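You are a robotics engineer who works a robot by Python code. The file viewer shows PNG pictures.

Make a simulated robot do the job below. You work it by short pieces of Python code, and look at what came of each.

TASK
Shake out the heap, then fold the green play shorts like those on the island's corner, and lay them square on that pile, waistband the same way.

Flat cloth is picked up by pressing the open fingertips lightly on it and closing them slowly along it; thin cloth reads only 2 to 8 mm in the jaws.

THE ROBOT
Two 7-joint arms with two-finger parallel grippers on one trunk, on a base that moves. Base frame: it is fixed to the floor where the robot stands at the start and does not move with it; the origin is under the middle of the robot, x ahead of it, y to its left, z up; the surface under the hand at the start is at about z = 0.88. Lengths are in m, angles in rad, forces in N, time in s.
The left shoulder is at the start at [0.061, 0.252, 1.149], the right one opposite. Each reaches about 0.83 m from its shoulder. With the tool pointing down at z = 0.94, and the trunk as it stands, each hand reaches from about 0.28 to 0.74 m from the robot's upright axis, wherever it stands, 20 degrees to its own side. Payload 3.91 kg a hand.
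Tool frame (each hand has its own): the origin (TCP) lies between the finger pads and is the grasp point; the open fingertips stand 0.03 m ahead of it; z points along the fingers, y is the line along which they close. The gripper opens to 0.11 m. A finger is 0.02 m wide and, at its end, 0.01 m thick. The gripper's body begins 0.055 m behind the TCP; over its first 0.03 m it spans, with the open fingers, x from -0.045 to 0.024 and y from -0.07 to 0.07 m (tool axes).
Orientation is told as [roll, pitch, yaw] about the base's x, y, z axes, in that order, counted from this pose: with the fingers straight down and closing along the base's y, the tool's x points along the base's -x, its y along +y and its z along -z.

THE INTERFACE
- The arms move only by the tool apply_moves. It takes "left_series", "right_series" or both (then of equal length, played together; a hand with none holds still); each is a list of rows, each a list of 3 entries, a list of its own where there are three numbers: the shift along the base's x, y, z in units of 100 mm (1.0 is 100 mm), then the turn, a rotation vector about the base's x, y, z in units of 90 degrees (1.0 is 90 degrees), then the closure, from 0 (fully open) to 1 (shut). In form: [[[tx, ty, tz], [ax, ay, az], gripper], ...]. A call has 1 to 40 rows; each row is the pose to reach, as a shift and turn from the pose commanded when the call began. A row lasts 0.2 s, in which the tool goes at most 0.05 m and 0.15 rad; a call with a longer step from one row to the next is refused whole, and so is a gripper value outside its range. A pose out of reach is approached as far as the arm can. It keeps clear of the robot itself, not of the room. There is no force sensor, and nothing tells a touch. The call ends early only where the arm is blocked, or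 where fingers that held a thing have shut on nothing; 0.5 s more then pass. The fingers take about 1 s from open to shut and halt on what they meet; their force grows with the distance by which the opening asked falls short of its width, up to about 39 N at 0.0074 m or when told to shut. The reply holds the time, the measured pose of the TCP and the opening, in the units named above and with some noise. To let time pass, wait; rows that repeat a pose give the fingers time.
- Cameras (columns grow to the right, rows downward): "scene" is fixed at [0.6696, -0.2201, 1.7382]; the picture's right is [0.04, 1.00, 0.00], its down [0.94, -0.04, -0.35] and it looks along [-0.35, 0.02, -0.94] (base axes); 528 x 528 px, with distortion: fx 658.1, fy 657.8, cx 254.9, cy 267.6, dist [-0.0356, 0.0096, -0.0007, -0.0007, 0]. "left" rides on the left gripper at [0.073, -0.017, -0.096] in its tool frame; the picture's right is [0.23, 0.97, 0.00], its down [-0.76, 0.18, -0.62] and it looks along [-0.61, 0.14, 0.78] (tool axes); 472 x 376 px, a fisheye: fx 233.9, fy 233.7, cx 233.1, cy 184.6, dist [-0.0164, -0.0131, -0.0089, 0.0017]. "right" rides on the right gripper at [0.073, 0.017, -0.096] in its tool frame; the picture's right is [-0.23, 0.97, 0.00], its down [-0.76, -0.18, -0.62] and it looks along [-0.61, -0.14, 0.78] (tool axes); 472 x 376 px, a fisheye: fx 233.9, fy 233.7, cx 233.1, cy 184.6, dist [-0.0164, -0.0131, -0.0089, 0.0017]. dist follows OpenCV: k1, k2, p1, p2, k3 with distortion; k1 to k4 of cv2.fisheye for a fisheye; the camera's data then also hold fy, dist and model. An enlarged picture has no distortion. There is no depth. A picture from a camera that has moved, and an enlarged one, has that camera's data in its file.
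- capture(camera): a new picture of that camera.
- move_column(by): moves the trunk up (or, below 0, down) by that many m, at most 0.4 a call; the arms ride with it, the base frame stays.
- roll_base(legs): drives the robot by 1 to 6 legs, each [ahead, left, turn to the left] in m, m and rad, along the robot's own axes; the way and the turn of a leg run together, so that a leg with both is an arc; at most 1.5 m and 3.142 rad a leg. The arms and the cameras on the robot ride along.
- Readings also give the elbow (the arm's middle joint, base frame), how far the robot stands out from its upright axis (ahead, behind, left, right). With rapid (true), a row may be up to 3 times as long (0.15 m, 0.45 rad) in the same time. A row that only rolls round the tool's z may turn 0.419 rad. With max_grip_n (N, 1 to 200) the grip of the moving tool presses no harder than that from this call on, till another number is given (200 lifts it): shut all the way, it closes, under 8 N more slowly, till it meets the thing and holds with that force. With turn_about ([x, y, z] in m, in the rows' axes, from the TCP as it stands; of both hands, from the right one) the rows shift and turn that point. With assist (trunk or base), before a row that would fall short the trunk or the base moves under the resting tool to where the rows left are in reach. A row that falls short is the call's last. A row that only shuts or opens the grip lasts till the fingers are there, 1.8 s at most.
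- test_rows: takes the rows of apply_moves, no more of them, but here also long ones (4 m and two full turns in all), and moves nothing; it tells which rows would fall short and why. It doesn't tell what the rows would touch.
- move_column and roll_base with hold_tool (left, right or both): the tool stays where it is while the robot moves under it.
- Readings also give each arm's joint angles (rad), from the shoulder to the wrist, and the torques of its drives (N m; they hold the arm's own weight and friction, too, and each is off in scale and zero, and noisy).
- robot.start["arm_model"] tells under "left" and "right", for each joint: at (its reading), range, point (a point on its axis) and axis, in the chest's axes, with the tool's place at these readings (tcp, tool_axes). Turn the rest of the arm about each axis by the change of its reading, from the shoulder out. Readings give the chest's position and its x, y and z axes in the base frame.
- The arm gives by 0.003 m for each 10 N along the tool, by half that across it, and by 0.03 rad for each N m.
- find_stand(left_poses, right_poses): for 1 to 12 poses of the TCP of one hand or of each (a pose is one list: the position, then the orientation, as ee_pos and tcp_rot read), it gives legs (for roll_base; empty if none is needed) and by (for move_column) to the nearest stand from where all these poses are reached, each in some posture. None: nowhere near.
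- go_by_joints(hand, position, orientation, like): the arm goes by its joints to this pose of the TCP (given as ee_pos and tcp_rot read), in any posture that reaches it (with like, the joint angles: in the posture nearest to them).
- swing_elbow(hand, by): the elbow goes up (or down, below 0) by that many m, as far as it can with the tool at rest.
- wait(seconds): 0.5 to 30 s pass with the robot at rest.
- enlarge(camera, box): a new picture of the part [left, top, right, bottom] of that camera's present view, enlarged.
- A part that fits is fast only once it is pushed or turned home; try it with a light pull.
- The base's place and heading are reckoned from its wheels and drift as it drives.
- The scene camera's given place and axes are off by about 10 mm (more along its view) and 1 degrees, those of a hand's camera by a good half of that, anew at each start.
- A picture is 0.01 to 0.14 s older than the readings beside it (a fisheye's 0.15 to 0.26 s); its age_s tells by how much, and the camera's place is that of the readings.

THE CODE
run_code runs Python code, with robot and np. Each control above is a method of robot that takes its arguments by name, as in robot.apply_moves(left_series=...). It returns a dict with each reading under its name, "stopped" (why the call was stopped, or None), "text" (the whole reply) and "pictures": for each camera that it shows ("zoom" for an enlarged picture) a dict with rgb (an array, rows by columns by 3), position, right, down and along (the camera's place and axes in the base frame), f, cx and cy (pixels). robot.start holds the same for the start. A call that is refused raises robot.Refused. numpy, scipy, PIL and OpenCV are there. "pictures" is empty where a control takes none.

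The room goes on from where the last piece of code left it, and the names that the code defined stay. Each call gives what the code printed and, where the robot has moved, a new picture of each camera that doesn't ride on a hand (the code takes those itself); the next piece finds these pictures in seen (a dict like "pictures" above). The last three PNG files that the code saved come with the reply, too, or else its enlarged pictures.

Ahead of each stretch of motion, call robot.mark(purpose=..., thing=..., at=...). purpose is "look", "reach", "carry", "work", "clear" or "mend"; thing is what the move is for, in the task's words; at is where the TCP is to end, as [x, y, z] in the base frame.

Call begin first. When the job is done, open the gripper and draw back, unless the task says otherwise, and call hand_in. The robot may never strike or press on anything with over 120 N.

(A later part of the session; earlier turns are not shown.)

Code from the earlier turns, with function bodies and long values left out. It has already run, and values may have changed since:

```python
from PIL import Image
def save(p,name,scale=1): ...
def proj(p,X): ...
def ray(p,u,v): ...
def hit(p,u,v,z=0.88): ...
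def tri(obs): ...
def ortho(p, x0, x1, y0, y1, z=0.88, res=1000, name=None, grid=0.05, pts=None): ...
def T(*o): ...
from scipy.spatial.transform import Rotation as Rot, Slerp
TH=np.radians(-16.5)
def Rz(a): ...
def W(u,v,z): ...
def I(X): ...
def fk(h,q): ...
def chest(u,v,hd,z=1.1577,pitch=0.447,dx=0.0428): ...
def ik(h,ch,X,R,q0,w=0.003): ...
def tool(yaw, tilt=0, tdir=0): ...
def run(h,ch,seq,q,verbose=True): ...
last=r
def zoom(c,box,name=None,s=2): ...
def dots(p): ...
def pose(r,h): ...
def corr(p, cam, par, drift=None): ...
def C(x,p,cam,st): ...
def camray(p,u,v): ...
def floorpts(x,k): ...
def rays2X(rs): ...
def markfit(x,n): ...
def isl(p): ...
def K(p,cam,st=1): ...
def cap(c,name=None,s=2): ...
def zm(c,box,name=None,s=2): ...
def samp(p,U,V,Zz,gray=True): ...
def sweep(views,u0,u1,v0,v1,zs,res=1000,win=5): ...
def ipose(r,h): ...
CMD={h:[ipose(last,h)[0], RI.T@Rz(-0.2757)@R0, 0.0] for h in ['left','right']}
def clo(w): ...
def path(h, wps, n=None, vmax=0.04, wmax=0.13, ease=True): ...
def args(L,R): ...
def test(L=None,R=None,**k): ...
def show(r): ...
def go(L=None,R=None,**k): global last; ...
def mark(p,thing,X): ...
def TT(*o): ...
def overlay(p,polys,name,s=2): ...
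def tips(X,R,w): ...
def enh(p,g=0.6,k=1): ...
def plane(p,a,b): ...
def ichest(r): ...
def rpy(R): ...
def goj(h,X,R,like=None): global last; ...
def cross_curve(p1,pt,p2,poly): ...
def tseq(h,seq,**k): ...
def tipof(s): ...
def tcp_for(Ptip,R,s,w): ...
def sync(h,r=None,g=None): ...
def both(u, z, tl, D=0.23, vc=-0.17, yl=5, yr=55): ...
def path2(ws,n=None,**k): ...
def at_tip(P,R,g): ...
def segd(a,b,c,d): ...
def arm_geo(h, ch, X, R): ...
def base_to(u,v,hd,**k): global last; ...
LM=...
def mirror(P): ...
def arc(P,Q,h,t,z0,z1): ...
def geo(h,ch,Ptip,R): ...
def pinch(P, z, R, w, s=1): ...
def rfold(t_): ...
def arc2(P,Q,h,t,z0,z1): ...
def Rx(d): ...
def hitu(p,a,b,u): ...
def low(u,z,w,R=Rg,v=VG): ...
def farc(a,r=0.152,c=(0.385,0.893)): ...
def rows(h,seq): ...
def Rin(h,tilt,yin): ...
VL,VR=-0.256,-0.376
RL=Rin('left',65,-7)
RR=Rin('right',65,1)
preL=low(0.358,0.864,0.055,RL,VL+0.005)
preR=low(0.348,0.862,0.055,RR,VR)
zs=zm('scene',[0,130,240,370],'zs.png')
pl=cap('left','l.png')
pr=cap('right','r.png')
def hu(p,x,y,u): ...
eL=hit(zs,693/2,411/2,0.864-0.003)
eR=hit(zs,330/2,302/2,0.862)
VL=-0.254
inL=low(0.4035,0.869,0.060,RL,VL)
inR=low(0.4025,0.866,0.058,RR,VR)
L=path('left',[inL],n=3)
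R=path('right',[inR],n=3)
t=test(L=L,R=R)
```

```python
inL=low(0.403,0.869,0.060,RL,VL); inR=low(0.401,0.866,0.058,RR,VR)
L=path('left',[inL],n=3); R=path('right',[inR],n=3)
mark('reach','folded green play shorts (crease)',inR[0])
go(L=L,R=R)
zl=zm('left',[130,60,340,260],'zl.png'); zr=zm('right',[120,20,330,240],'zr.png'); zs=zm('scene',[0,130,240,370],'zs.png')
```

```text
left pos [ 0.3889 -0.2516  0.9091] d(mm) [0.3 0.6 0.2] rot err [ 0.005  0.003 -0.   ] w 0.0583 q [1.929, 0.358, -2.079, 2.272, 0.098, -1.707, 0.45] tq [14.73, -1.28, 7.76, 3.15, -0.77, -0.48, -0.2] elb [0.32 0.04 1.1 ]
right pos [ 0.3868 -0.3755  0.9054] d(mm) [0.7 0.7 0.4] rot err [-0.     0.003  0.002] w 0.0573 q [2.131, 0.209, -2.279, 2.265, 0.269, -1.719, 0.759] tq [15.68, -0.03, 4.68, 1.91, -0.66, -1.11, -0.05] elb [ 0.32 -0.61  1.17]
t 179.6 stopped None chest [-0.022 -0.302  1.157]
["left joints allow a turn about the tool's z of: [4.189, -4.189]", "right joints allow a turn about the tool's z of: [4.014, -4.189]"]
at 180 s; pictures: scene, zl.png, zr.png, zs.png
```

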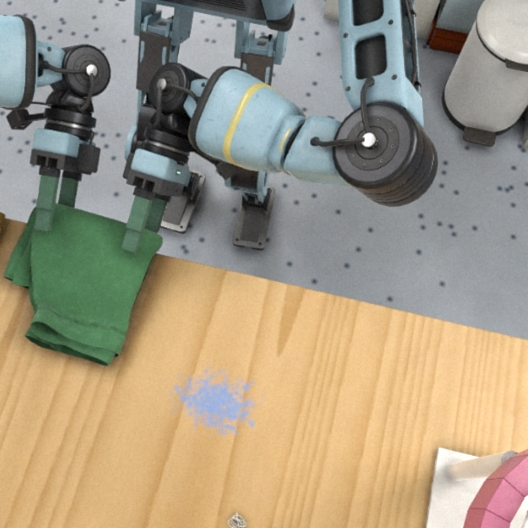

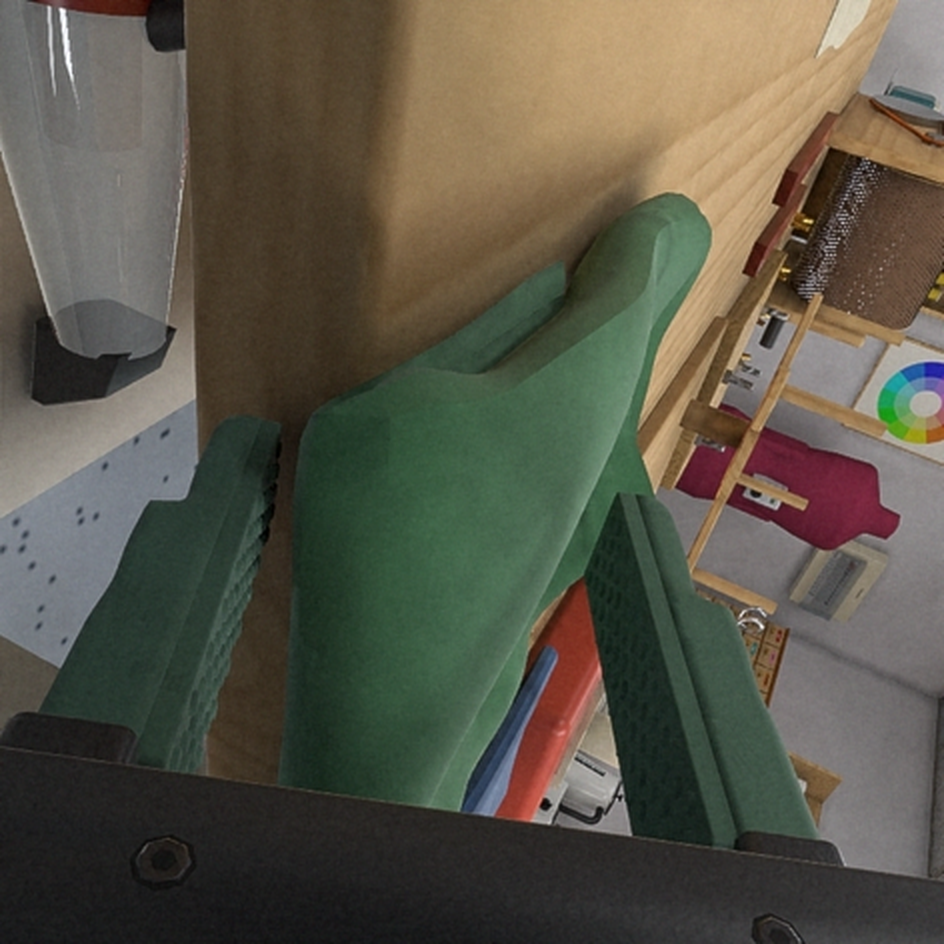

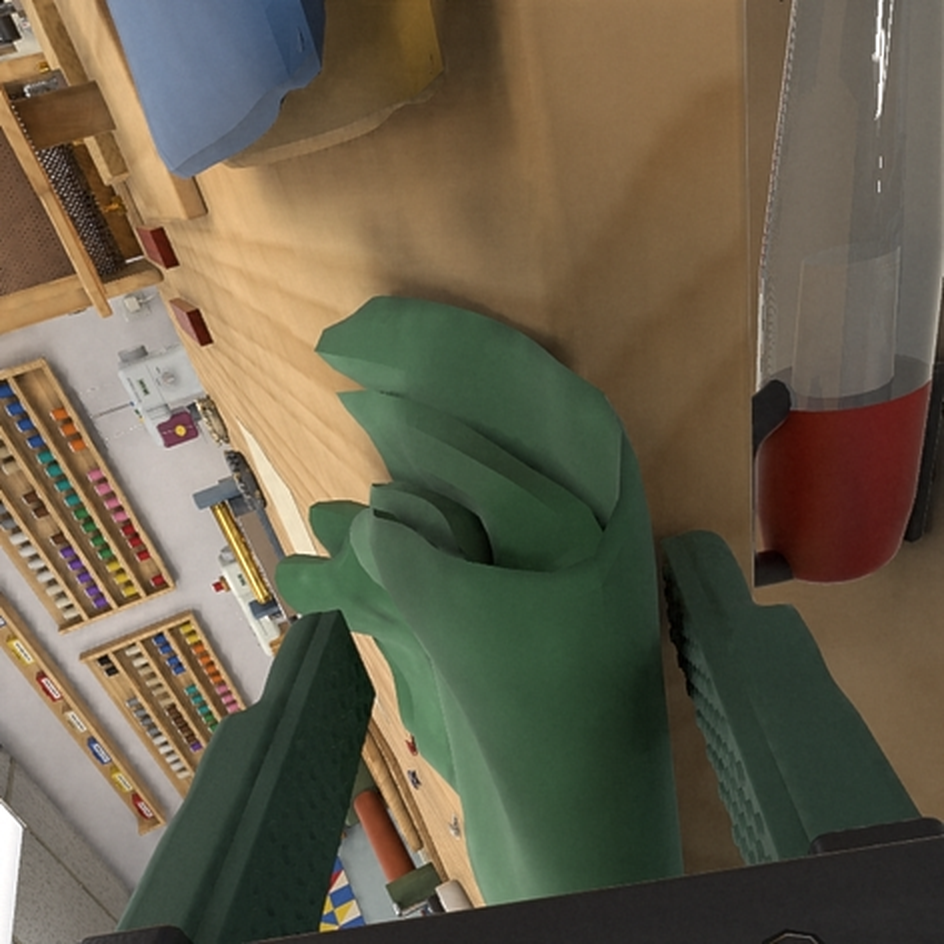

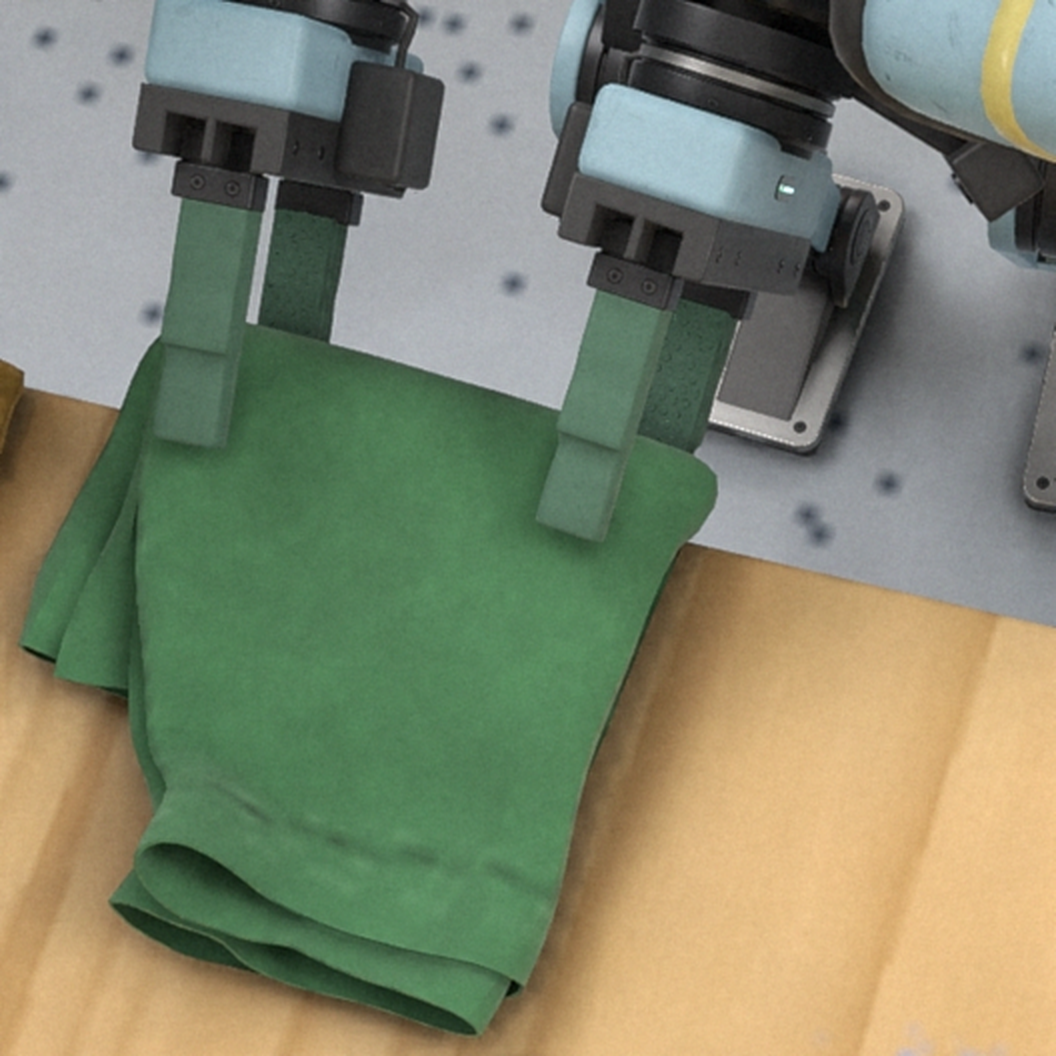

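```python
def closeseq(h,ws,dz):
    X,R_,_=CMD[h]
    return [(X+np.array([0.001,0,dz])*min(1,(i+1)/3),R_,clo(w)) for i,w in enumerate(ws)]+[(X+np.array([0.001,0,dz]),R_,1.0)]
L=closeseq('left',[0.046,0.033,0.02,0.008],0.002); R=closeseq('right',[0.046,0.033,0.02,0.008],0.003)
go(L=L,R=R)
zl=zm('left',[130,60,340,260],'zl.png'); zr=zm('right',[120,20,330,240],'zr.png'); zs=zm('scene',[0,130,240,370],'zs.png')
```

```text
left pos [ 0.3903 -0.2521  0.9111] d(mm) [0.7 0.1 0.2] rot err [ 0.002  0.002 -0.   ] w 0.0087 q [1.93, 0.36, -2.072, 2.271, 0.101, -1.703, 0.447] tq [14.47, -1.44, 7.59, 2.48, -0.73, -0.5, -0.17] elb [0.32 0.04 1.11]
right pos [ 0.3873 -0.3756  0.9079] d(mm) [ 0.2  0.7 -0.1] rot err [0.003 0.004 0.004] w 0.0099 q [2.135, 0.215, -2.274, 2.269, 0.271, -1.716, 0.756] tq [15.59, -0.22, 4.55, 1.34, -0.56, -1.14, -0.02] elb [ 0.32 -0.61  1.17]
t 186.2 stopped None chest [-0.022 -0.302  1.157]
["left joints allow a turn about the tool's z of: [4.189, -4.189]", "right joints allow a turn about the tool's z of: [4.189, -4.189]"]
at 186 s; pictures: scene, zl.png, zr.png, zs.png
```

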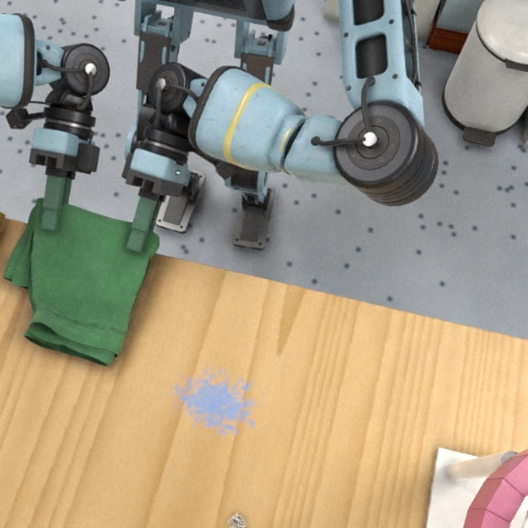

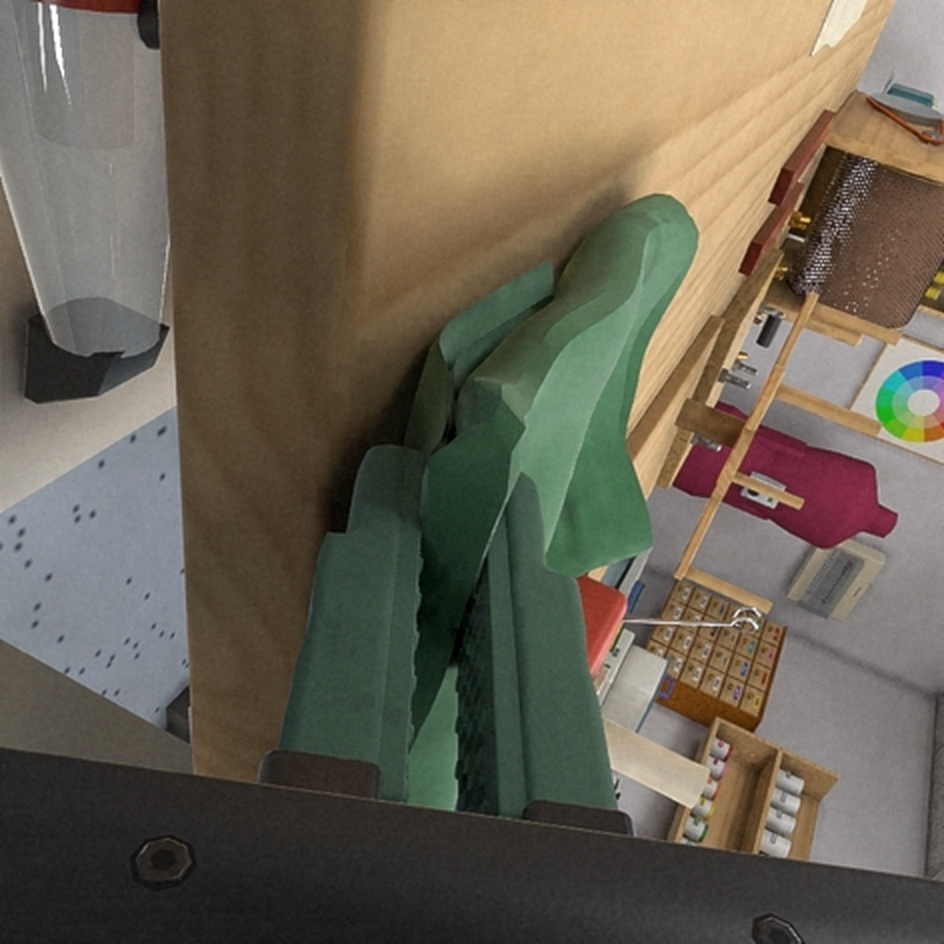

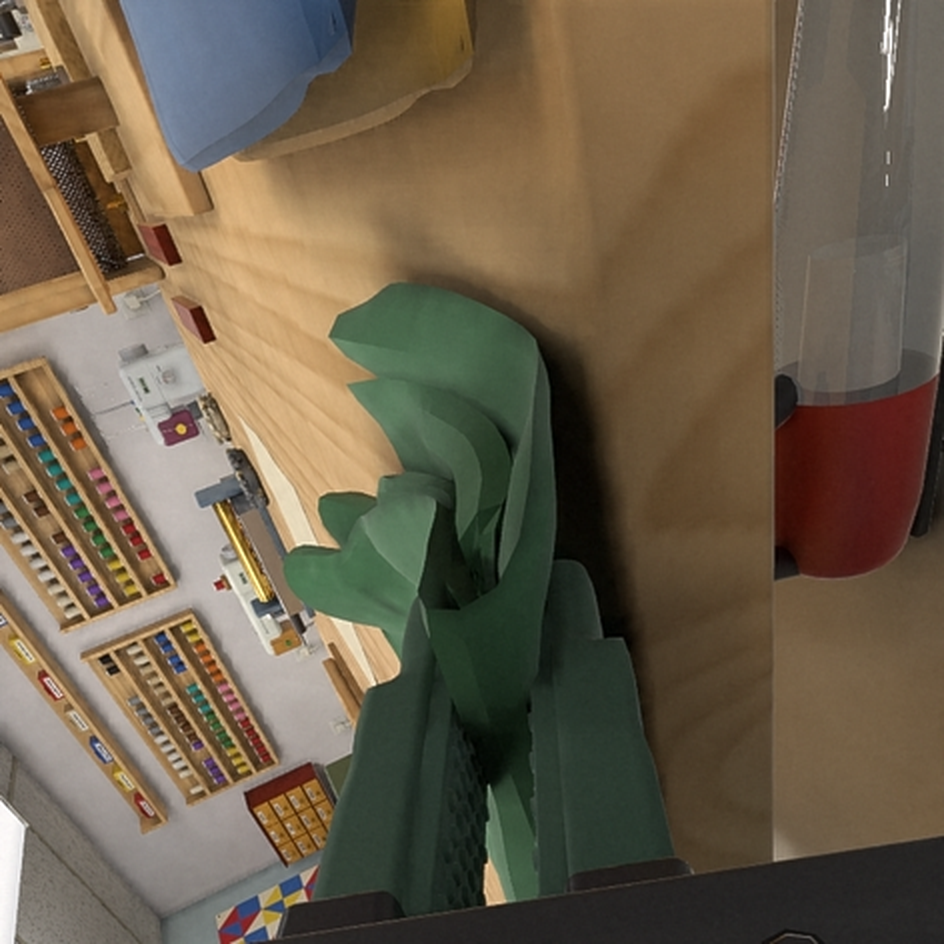

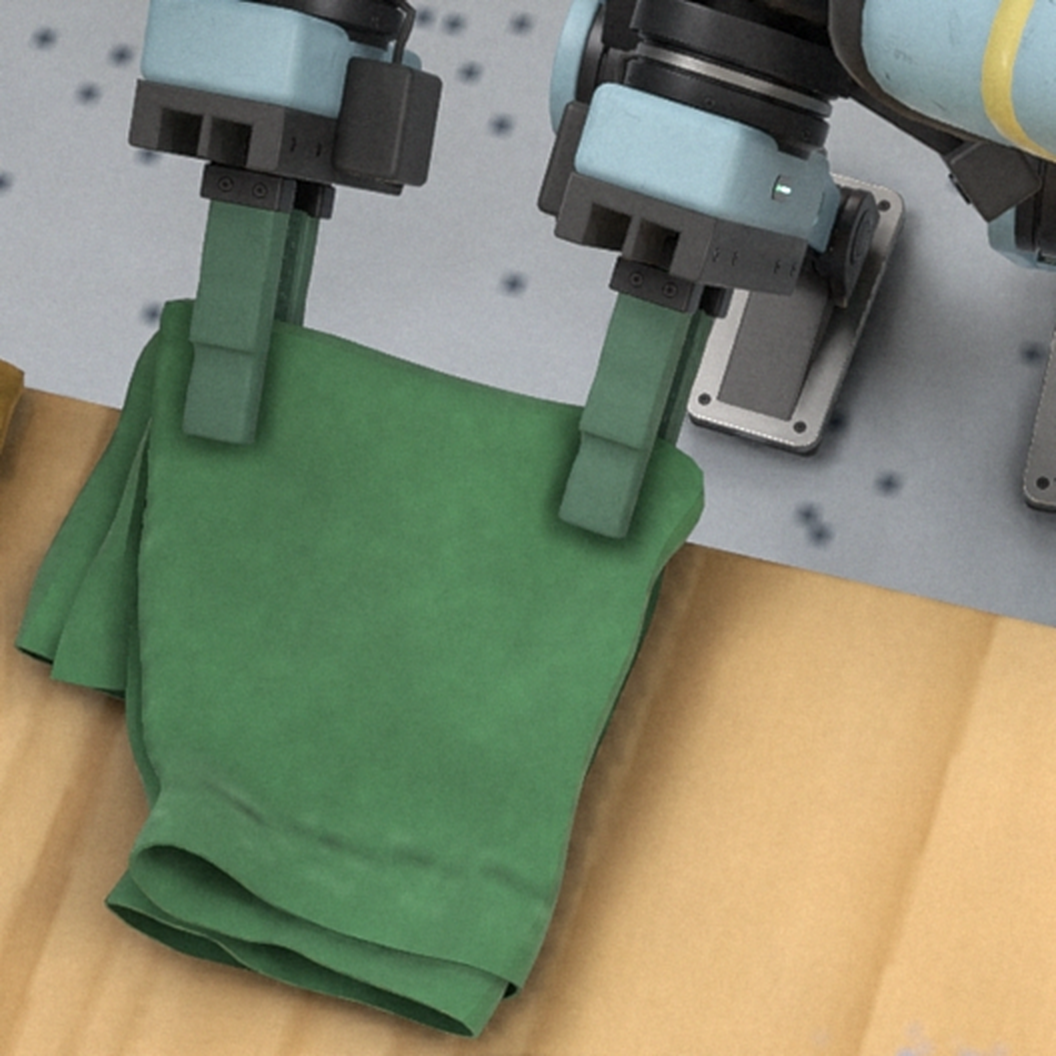

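```python
G0={h:(CMD[h][0]+0.03*CMD[h][1][:,2],CMD[h][1].copy()) for h in CMD}
M0=(G0['left'][0]+G0['right'][0])/2; print(M0)
def both(M,tilt=65,psi=0,g=1.0):
    Q=Rz(np.radians(psi))@Rot.from_rotvec(np.array([0,1,0])*np.radians(65-tilt)).as_matrix()
    return {h:at_tip(np.array(M)+Rz(np.radians(psi))@(G0[h][0]-M0),Q@G0[h][1],g) for h in G0}
def path2(wps,n=None,**k):
    if n is None: n=len(path('right',[w['right'] for w in wps],**k))
    return path('left',[w['left'] for w in wps],n=n,**k),path('right',[w['right'] for w in wps],n=n,**k)
v0=M0[1]
print(np.round(both(M0,45)['right'][1][:,2],3))
L,R=path2([both((0.432,v0,0.93),62,0),both((0.465,v0,0.98),56,1),both((0.505,v0,1.035),50,2),both((0.535,v0,1.088),45,3)],vmax=0.028); print(len(L))
t=test(L=L,R=R)
if 'every row' in t['text']:
    mark('carry','folded green play shorts',(0.415,-0.61,0.933))
    go(L=L,R=R)
zs=zm('scene',[0,130,240,370],'zs.png'); pl=cap('left','l.png'); pr=cap('right','r.png')
```

```text
[ 0.41541905 -0.31566562  0.89673608]
[ 0.707  0.016 -0.707]
11
every row is in reach
left pos [ 0.5116 -0.2532  1.1113] d(mm) [-0.3  0.1  0.7] rot err [-0.     0.004 -0.007] w 0.0084 q [2.307, 0.443, -1.623, 1.848, 1.077, -1.381, -0.133] tq [17.11, 0.38, 9.06, -1.79, -0.77, -0.12, -0.21] elb [0.3  0.06 1.24]
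right pos [ 0.5161 -0.3765  1.1082] d(mm) [0.3 0.8 0.4] rot err [ 0.003  0.006 -0.005] w 0.009 q [2.555, 0.414, -1.936, 1.841, 1.216, -1.14, -0.086] tq [17.78, 0.25, 5.81, -5.06, -0.88, -0.44, -0.04] elb [ 0.27 -0.67  1.3 ]
t 188.8 stopped None chest [-0.023 -0.302  1.158]
["left joints allow a turn about the tool's z of: [2.967, -3.84]", "right joints allow a turn about the tool's z of: [4.363, -2.967]"]
at 192 s; pictures: scene, zs.png, l.png, r.png
```

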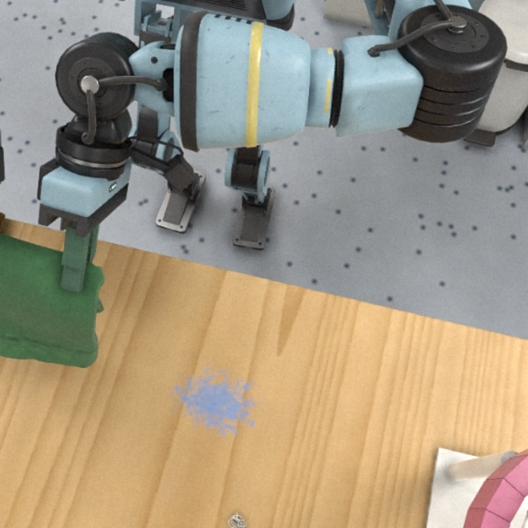

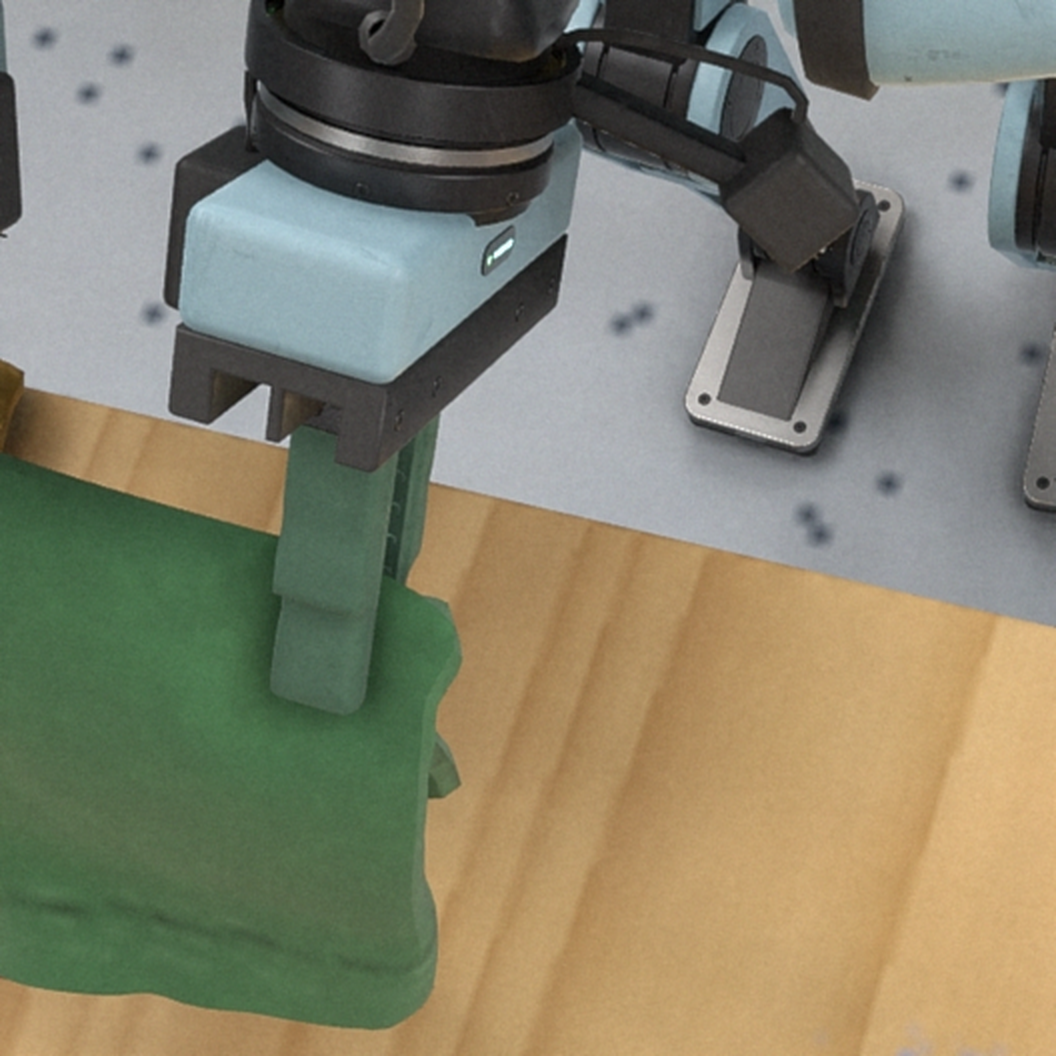

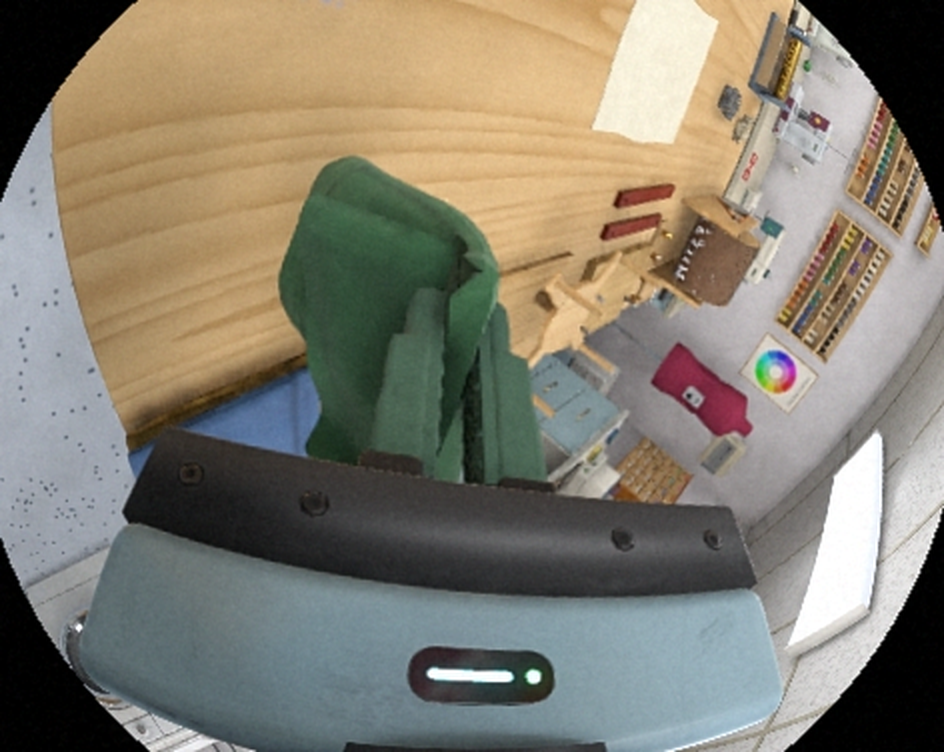

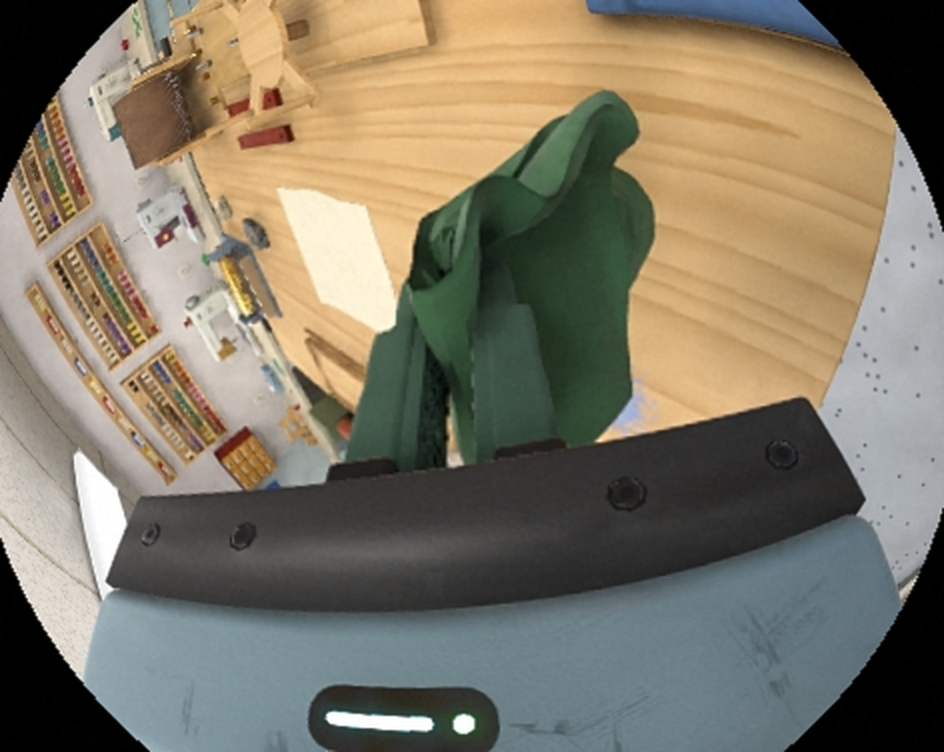

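```python
zl=zm('left',[110,50,290,250],'zl.png'); zr=zm('right',[170,0,370,240],'zr.png')
print('blue corner',np.round(hit(pr,590/2,12/2,0.8987),4), LM)
print('band corner L',TT((zs,410,1018),(pl,345,160)))
print('band bottom in scene by z',[np.round(hit(zs,300/2,1020/2,z),3) for z in (0.92,0.93,0.94)])
print('hem R cam (v=-0.41)', )
def hv(p,x,y,v):
    d=ray(p,x/2-.25,y/2-.25); t=(v-p['position'][1])/d[1]; return np.round(p['position']+t*d,4)
print(hv(pr,610,92,-0.41),hv(pr,638,130,-0.41),'band',hv(pr,652,220,-0.355),hv(pr,625,168,-0.355))
print('L cam',hv(pl,345,158,-0.235),hv(pl,305,205,-0.25),hv(pl,280,290,-0.28))
```

```text
blue corner [ 0.5936 -0.4529  0.8987] {'white': (0.724, -0.0367, 0.882), 'w1': (0.5925, -0.4522, 0.8987), 'w2': (0.5902, -0.5814, 0.8991), 'h1': (0.5337, -0.6496, 0.8953), 'crotch': (0.5544, -0.2295, 0.8892), 'Lhi': (0.6807, -0.2204, 0.8892)}
band corner L (array([ 0.5827, -0.2553,  0.9359]), [array([-6.9, -3.2]), array([ 0.3, -3.4])])
band bottom in scene by z [array([ 0.589, -0.286,  0.92 ]), array([ 0.59 , -0.282,  0.93 ]), array([ 0.592, -0.279,  0.94 ])]
hem R cam (v=-0.41)
[ 0.5582 -0.41    0.9522] [ 0.5128 -0.41    1.0185] band [ 0.5274 -0.355   0.9749] [ 0.5723 -0.355   0.914 ]
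L cam [ 0.546  -0.235   0.9931] [ 0.5221 -0.25    1.0022] [ 0.504  -0.28    1.0149]
at 196 s; pictures: zl.png, zr.png
```

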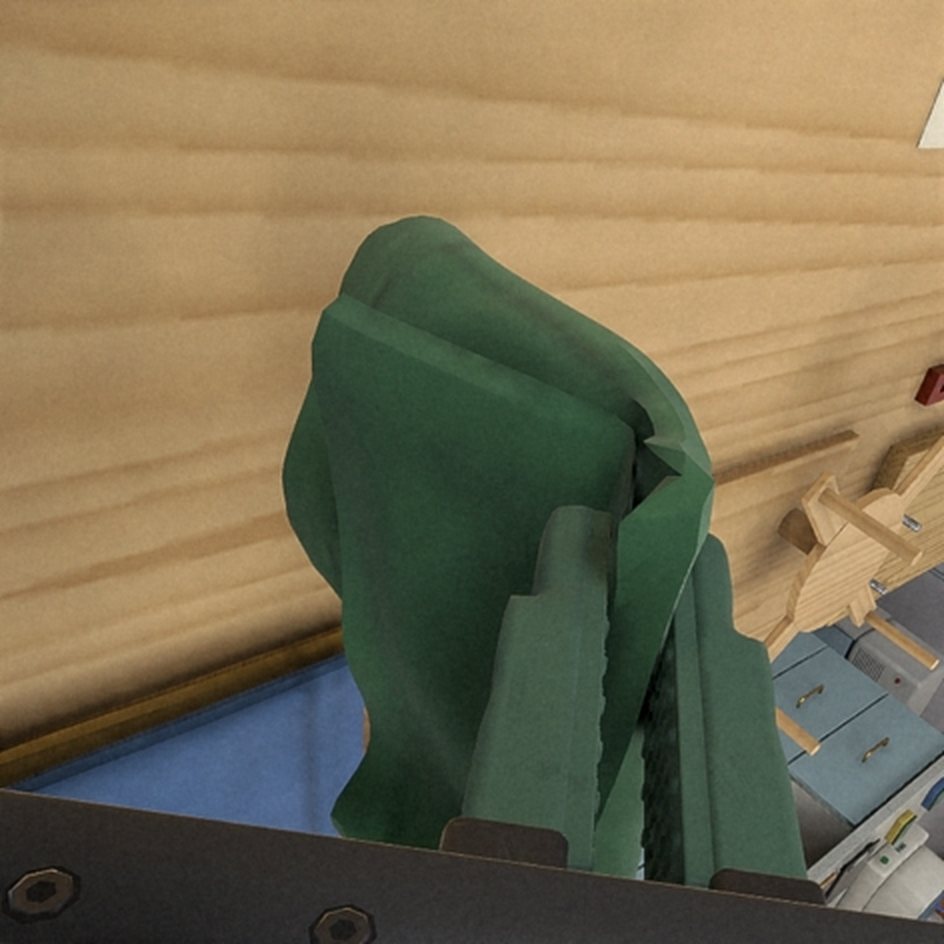

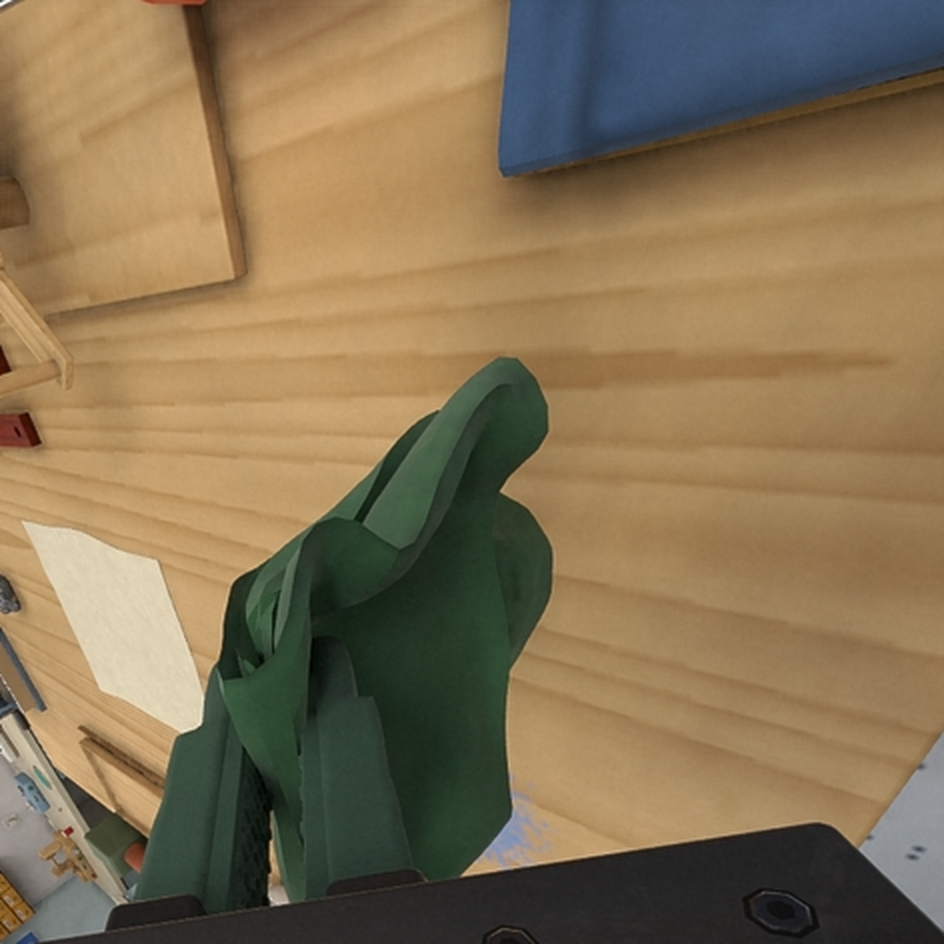

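```python
print([np.round(hit(pl,x/2,y/2,0.0),2) for x,y in [(28,588),(115,543)]])
print('red corner',[np.round(hit(zr,175/2,3/2,z),3) for z in (0.89,0.92)])
zl2=zm('left',[0,200,150,376],'zl.png')
vv=M0[1]
wps=[both((0.565,vv,1.075),52,3),both((0.545,vv,1.02),58,3),both((0.52,vv,0.98),62,3),both((0.475,vv,0.942),65,3),both((0.435,vv,0.921),65,3)]
L,R=path2(wps,vmax=0.025); test(L=L,R=R);
```

```text
[array([-0.59, -1.95,  0.  ]), array([-0.  , -1.95,  0.  ])]
red corner [array([ 0.754, -0.532,  0.89 ]), array([ 0.719, -0.523,  0.92 ])]
every row is in reach
at 201 s; pictures: scene, zl.png
```

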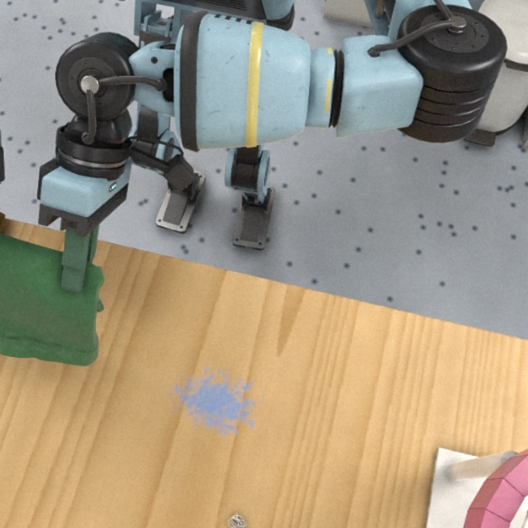

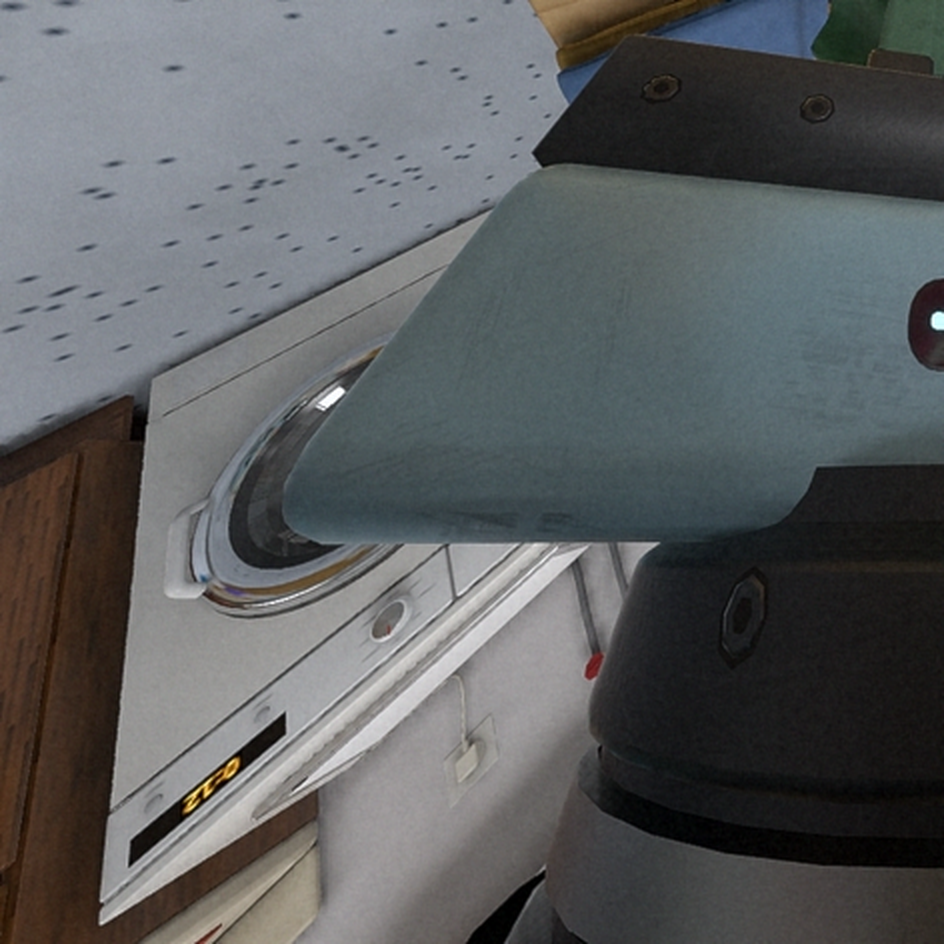

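```python
x0,y0,h0=last['robot x, y, heading']; b=I([x0,y0,0]); hd=np.degrees(h0-TH); print(b,hd)
old={h:[CMD[h][0].copy(),CMD[h][1].copy()] for h in CMD}
mark('carry','folded green play shorts',(0.415,-0.61,0.933))
base_to(b[0],b[1]-0.231,hd)
print({h:np.round(CMD[h][0]-old[h][0],4) for h in CMD})
pl=cap('left','l.png'); pr=cap('right','r.png'); zs=zm('scene',[0,130,240,370],'zs.png')
```

```text
[-0.06470995 -0.30264147  0.        ] -0.8606211924639423
left pos [ 0.5123 -0.4864  1.1101] d(mm) [0. 0. 0.] rot err [-0.002  0.004 -0.006] w 0.0084 q [2.306, 0.443, -1.623, 1.848, 1.073, -1.379, -0.131] tq [17.63, -0.05, 9.17, -1.36, -0.7, -0.15, -0.12] elb [ 0.3  -0.17  1.24]
right pos [ 0.5156 -0.61    1.108 ] d(mm) [0. 0. 0.] rot err [ 0.001  0.006 -0.005] w 0.009 q [2.555, 0.414, -1.936, 1.843, 1.215, -1.141, -0.084] tq [18.31, 0.27, 5.81, -5.43, -0.75, -0.66, -0.02] elb [ 0.27 -0.9   1.3 ]
t 204.7 stopped None chest [-0.022 -0.533  1.158]
[-0.2128, -0.4948, -0.313] [-0.064 -0.535  0.   ] None
{'left': array([ 0.0004, -0.2331, -0.0005]), 'right': array([-0.0003, -0.2326,  0.0002])}
at 207 s; pictures: scene, l.png, r.png, zs.png
```

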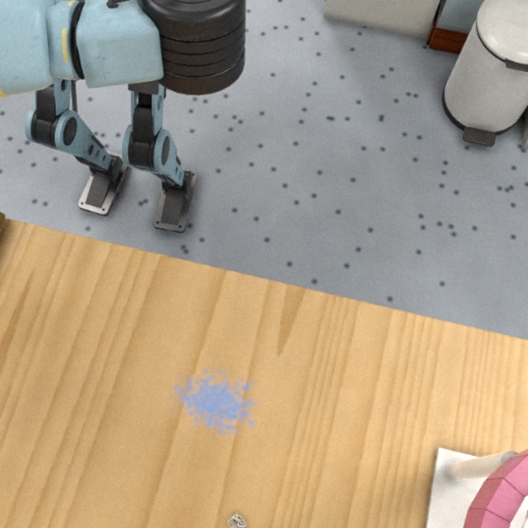

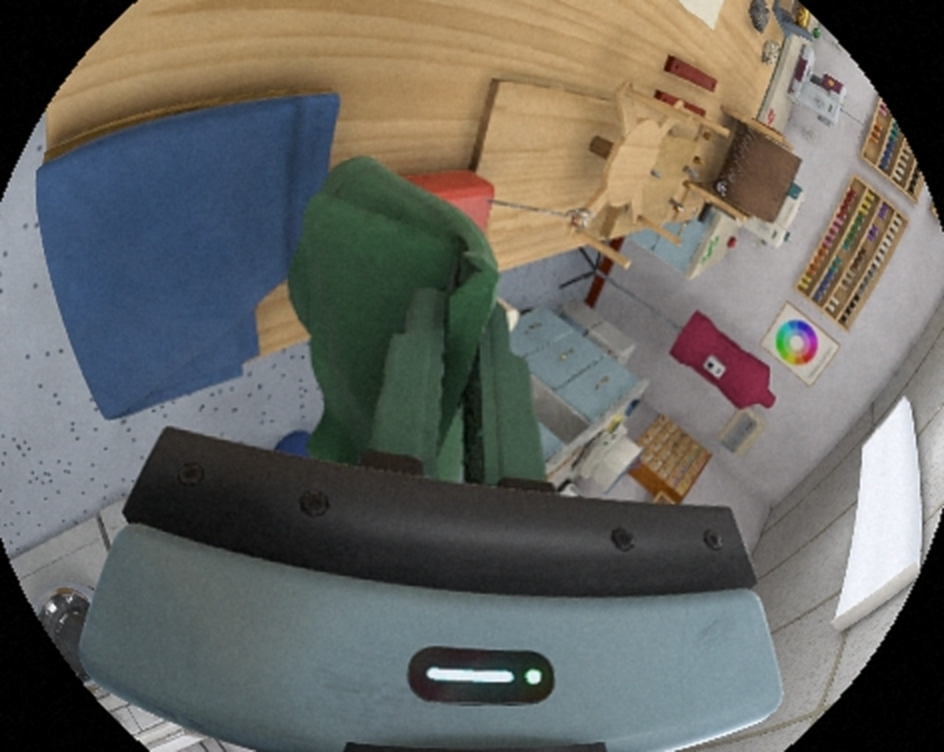

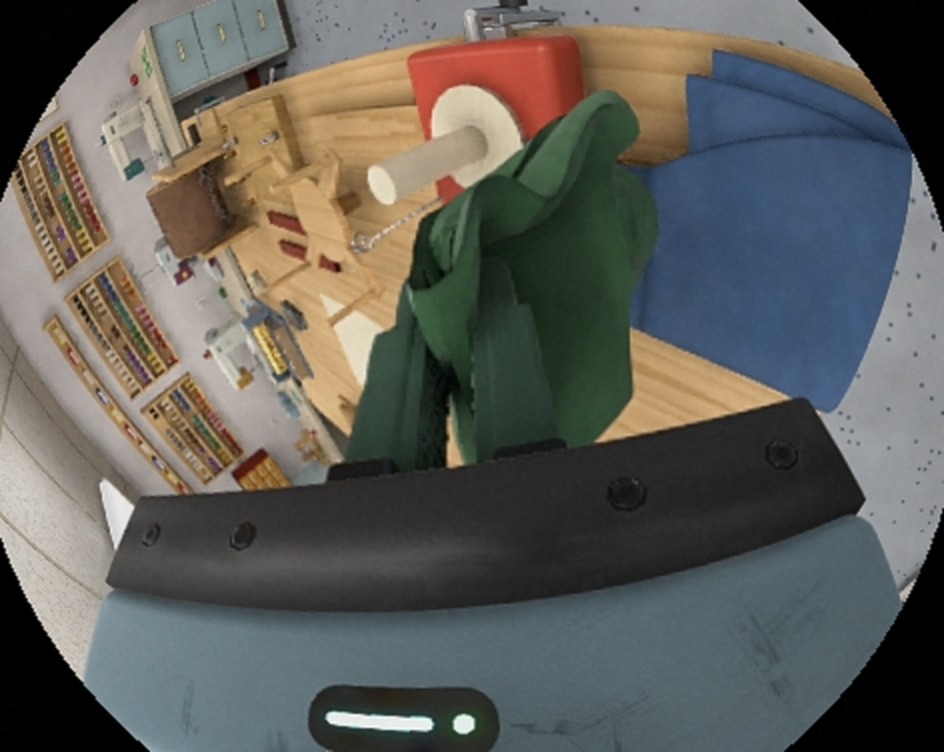

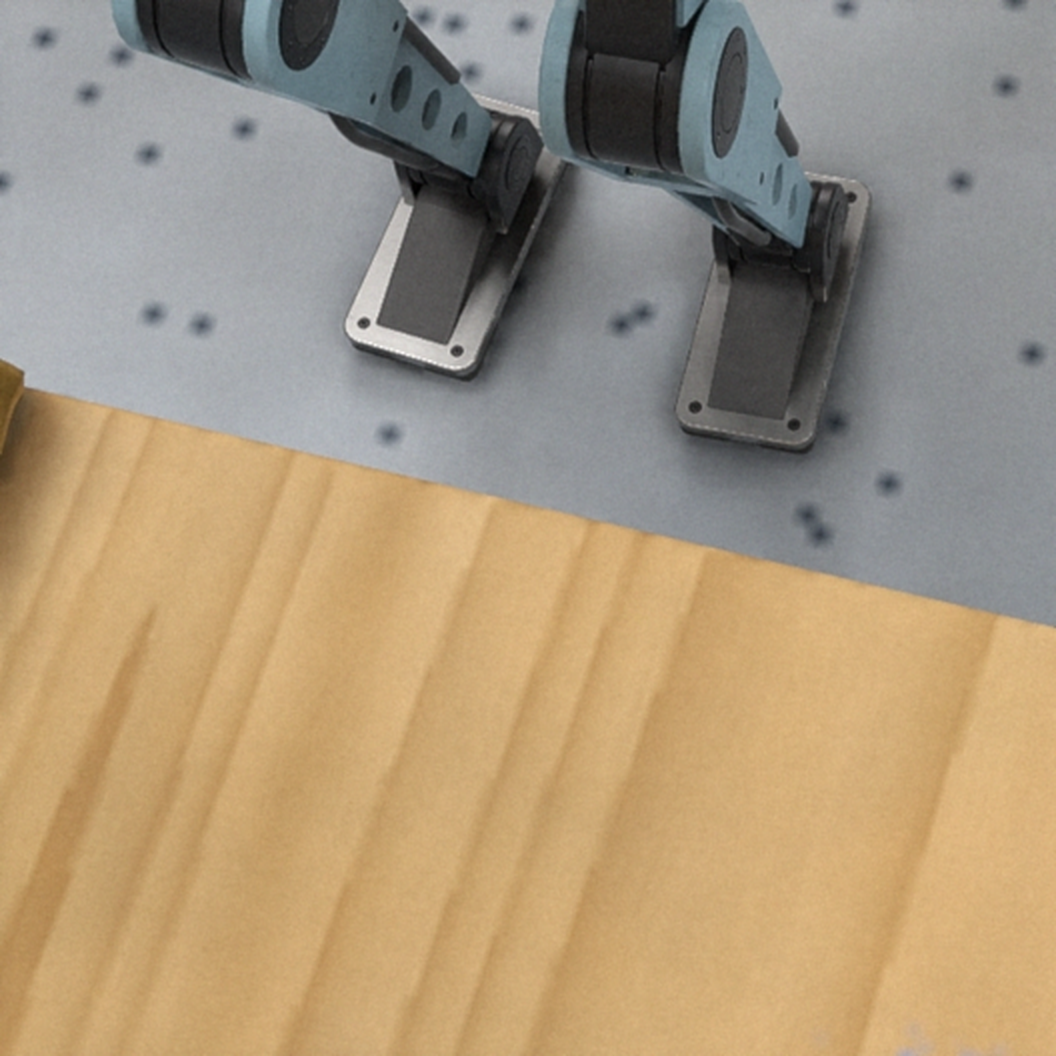

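```python
print('near-left',TT((pl,38,172),(pr,828,412)))
print('near-right',TT((pl,108,418),(pr,912,152)))
print('hem up',TT((pl,258,356),(pr,686,74)),'hem low',TT((pl,243,375),(pr,713,50)))
print('w1',np.round(hit(pl,339/2,95/2,0.899),4))
print('red near corner',[np.round(hit(pr,x/2,y/2,z),3) for x,y,z in [(545,42,0.92),(580,45,0.876),(583,100,0.876)]])
a=ortho(pl,0.36,0.72,-0.72,-0.40,z=0.899,res=2200); b=ortho(pr,0.36,0.72,-0.72,-0.40,z=0.899,res=2200)
im=Image.new('RGB',(a.width*2,a.height)); im.paste(a,(0,0)); im.paste(b,(a.width,0)); im.save('o.png')
PL0,PR0=pl,pr
print({h:np.round(CMD[h][0]+0.03*CMD[h][1][:,2],4) for h in CMD})
```

```text
near-left (array([ 0.4063, -0.4619,  0.9072]), [array([ 1.7, -0.9]), array([1.3, 0.8])])
near-right (array([ 0.4008, -0.645 ,  0.9073]), [array([ 0.4, -0.3]), array([0.6, 0.3])])
hem up (array([ 0.5318, -0.6519,  0.9066]), [array([ 0.9, -0.2]), array([1.3, 0.1])]) hem low (array([ 0.5167, -0.6679,  0.9033]), [array([ 0.4, -0.1]), array([0.7, 0.1])])
w1 [ 0.5965 -0.4615  0.899 ]
red near corner [array([ 0.614, -0.669,  0.92 ]), array([ 0.617, -0.664,  0.876]), array([ 0.621, -0.623,  0.876])]
{'left': array([ 0.5334, -0.4888,  1.089 ]), 'right': array([ 0.5367, -0.6085,  1.0868])}
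at 207 s; pictures: o.png
```

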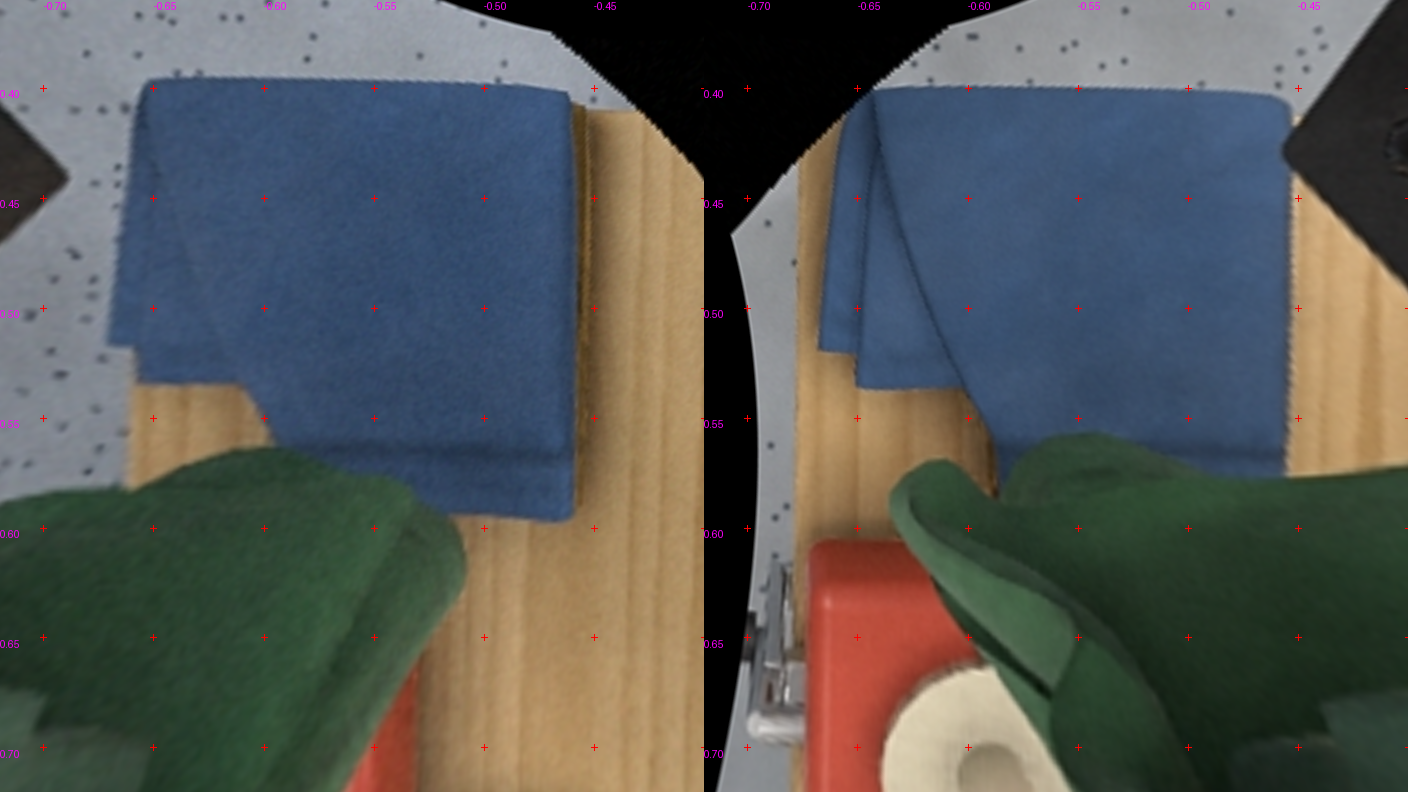

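```python
wps=[both((0.560,-0.545,1.084),50,3),both((0.570,-0.545,1.063),54,3),both((0.556,-0.546,1.036),58,3),both((0.538,-0.547,1.011),61,3)]
L,R=path2(wps,vmax=0.018); print(len(L))
t=test(L=L,R=R)
if 'every row' in t['text']:
    mark('carry','folded green play shorts',both((0.438,-0.553,0.924),65,3)['right'][0])
    go(L=L,R=R)
pl=cap('left','l.png'); pr=cap('right','r.png')
```

```text
9
every row is in reach
left pos [ 0.5099 -0.4865  1.0273] d(mm) [ 0.  -1.6  0.3] rot err [ 0.001  0.005 -0.011] w 0.0084 q [2.147, 0.443, -1.803, 2.009, 0.52, -1.393, 0.152] tq [17.23, -1.4, 9.15, -0.16, -0.73, -0.43, -0.17] elb [ 0.31 -0.17  1.18]
right pos [ 0.5137 -0.6101  1.0239] d(mm) [-0.1 -1.2 -0.2] rot err [0.001 0.007 0.   ] w 0.009 q [2.367, 0.4, -2.065, 2.007, 0.581, -1.218, 0.33] tq [18.07, 0.45, 6.06, -3.0, -0.76, -0.75, -0.06] elb [ 0.29 -0.9   1.25]
t 213.5 stopped None chest [-0.023 -0.534  1.158]
["left joints allow a turn about the tool's z of: [3.84, -4.363]", "right joints allow a turn about the tool's z of: [4.363, -3.84]"]
at 214 s; pictures: scene, l.png, r.png
```

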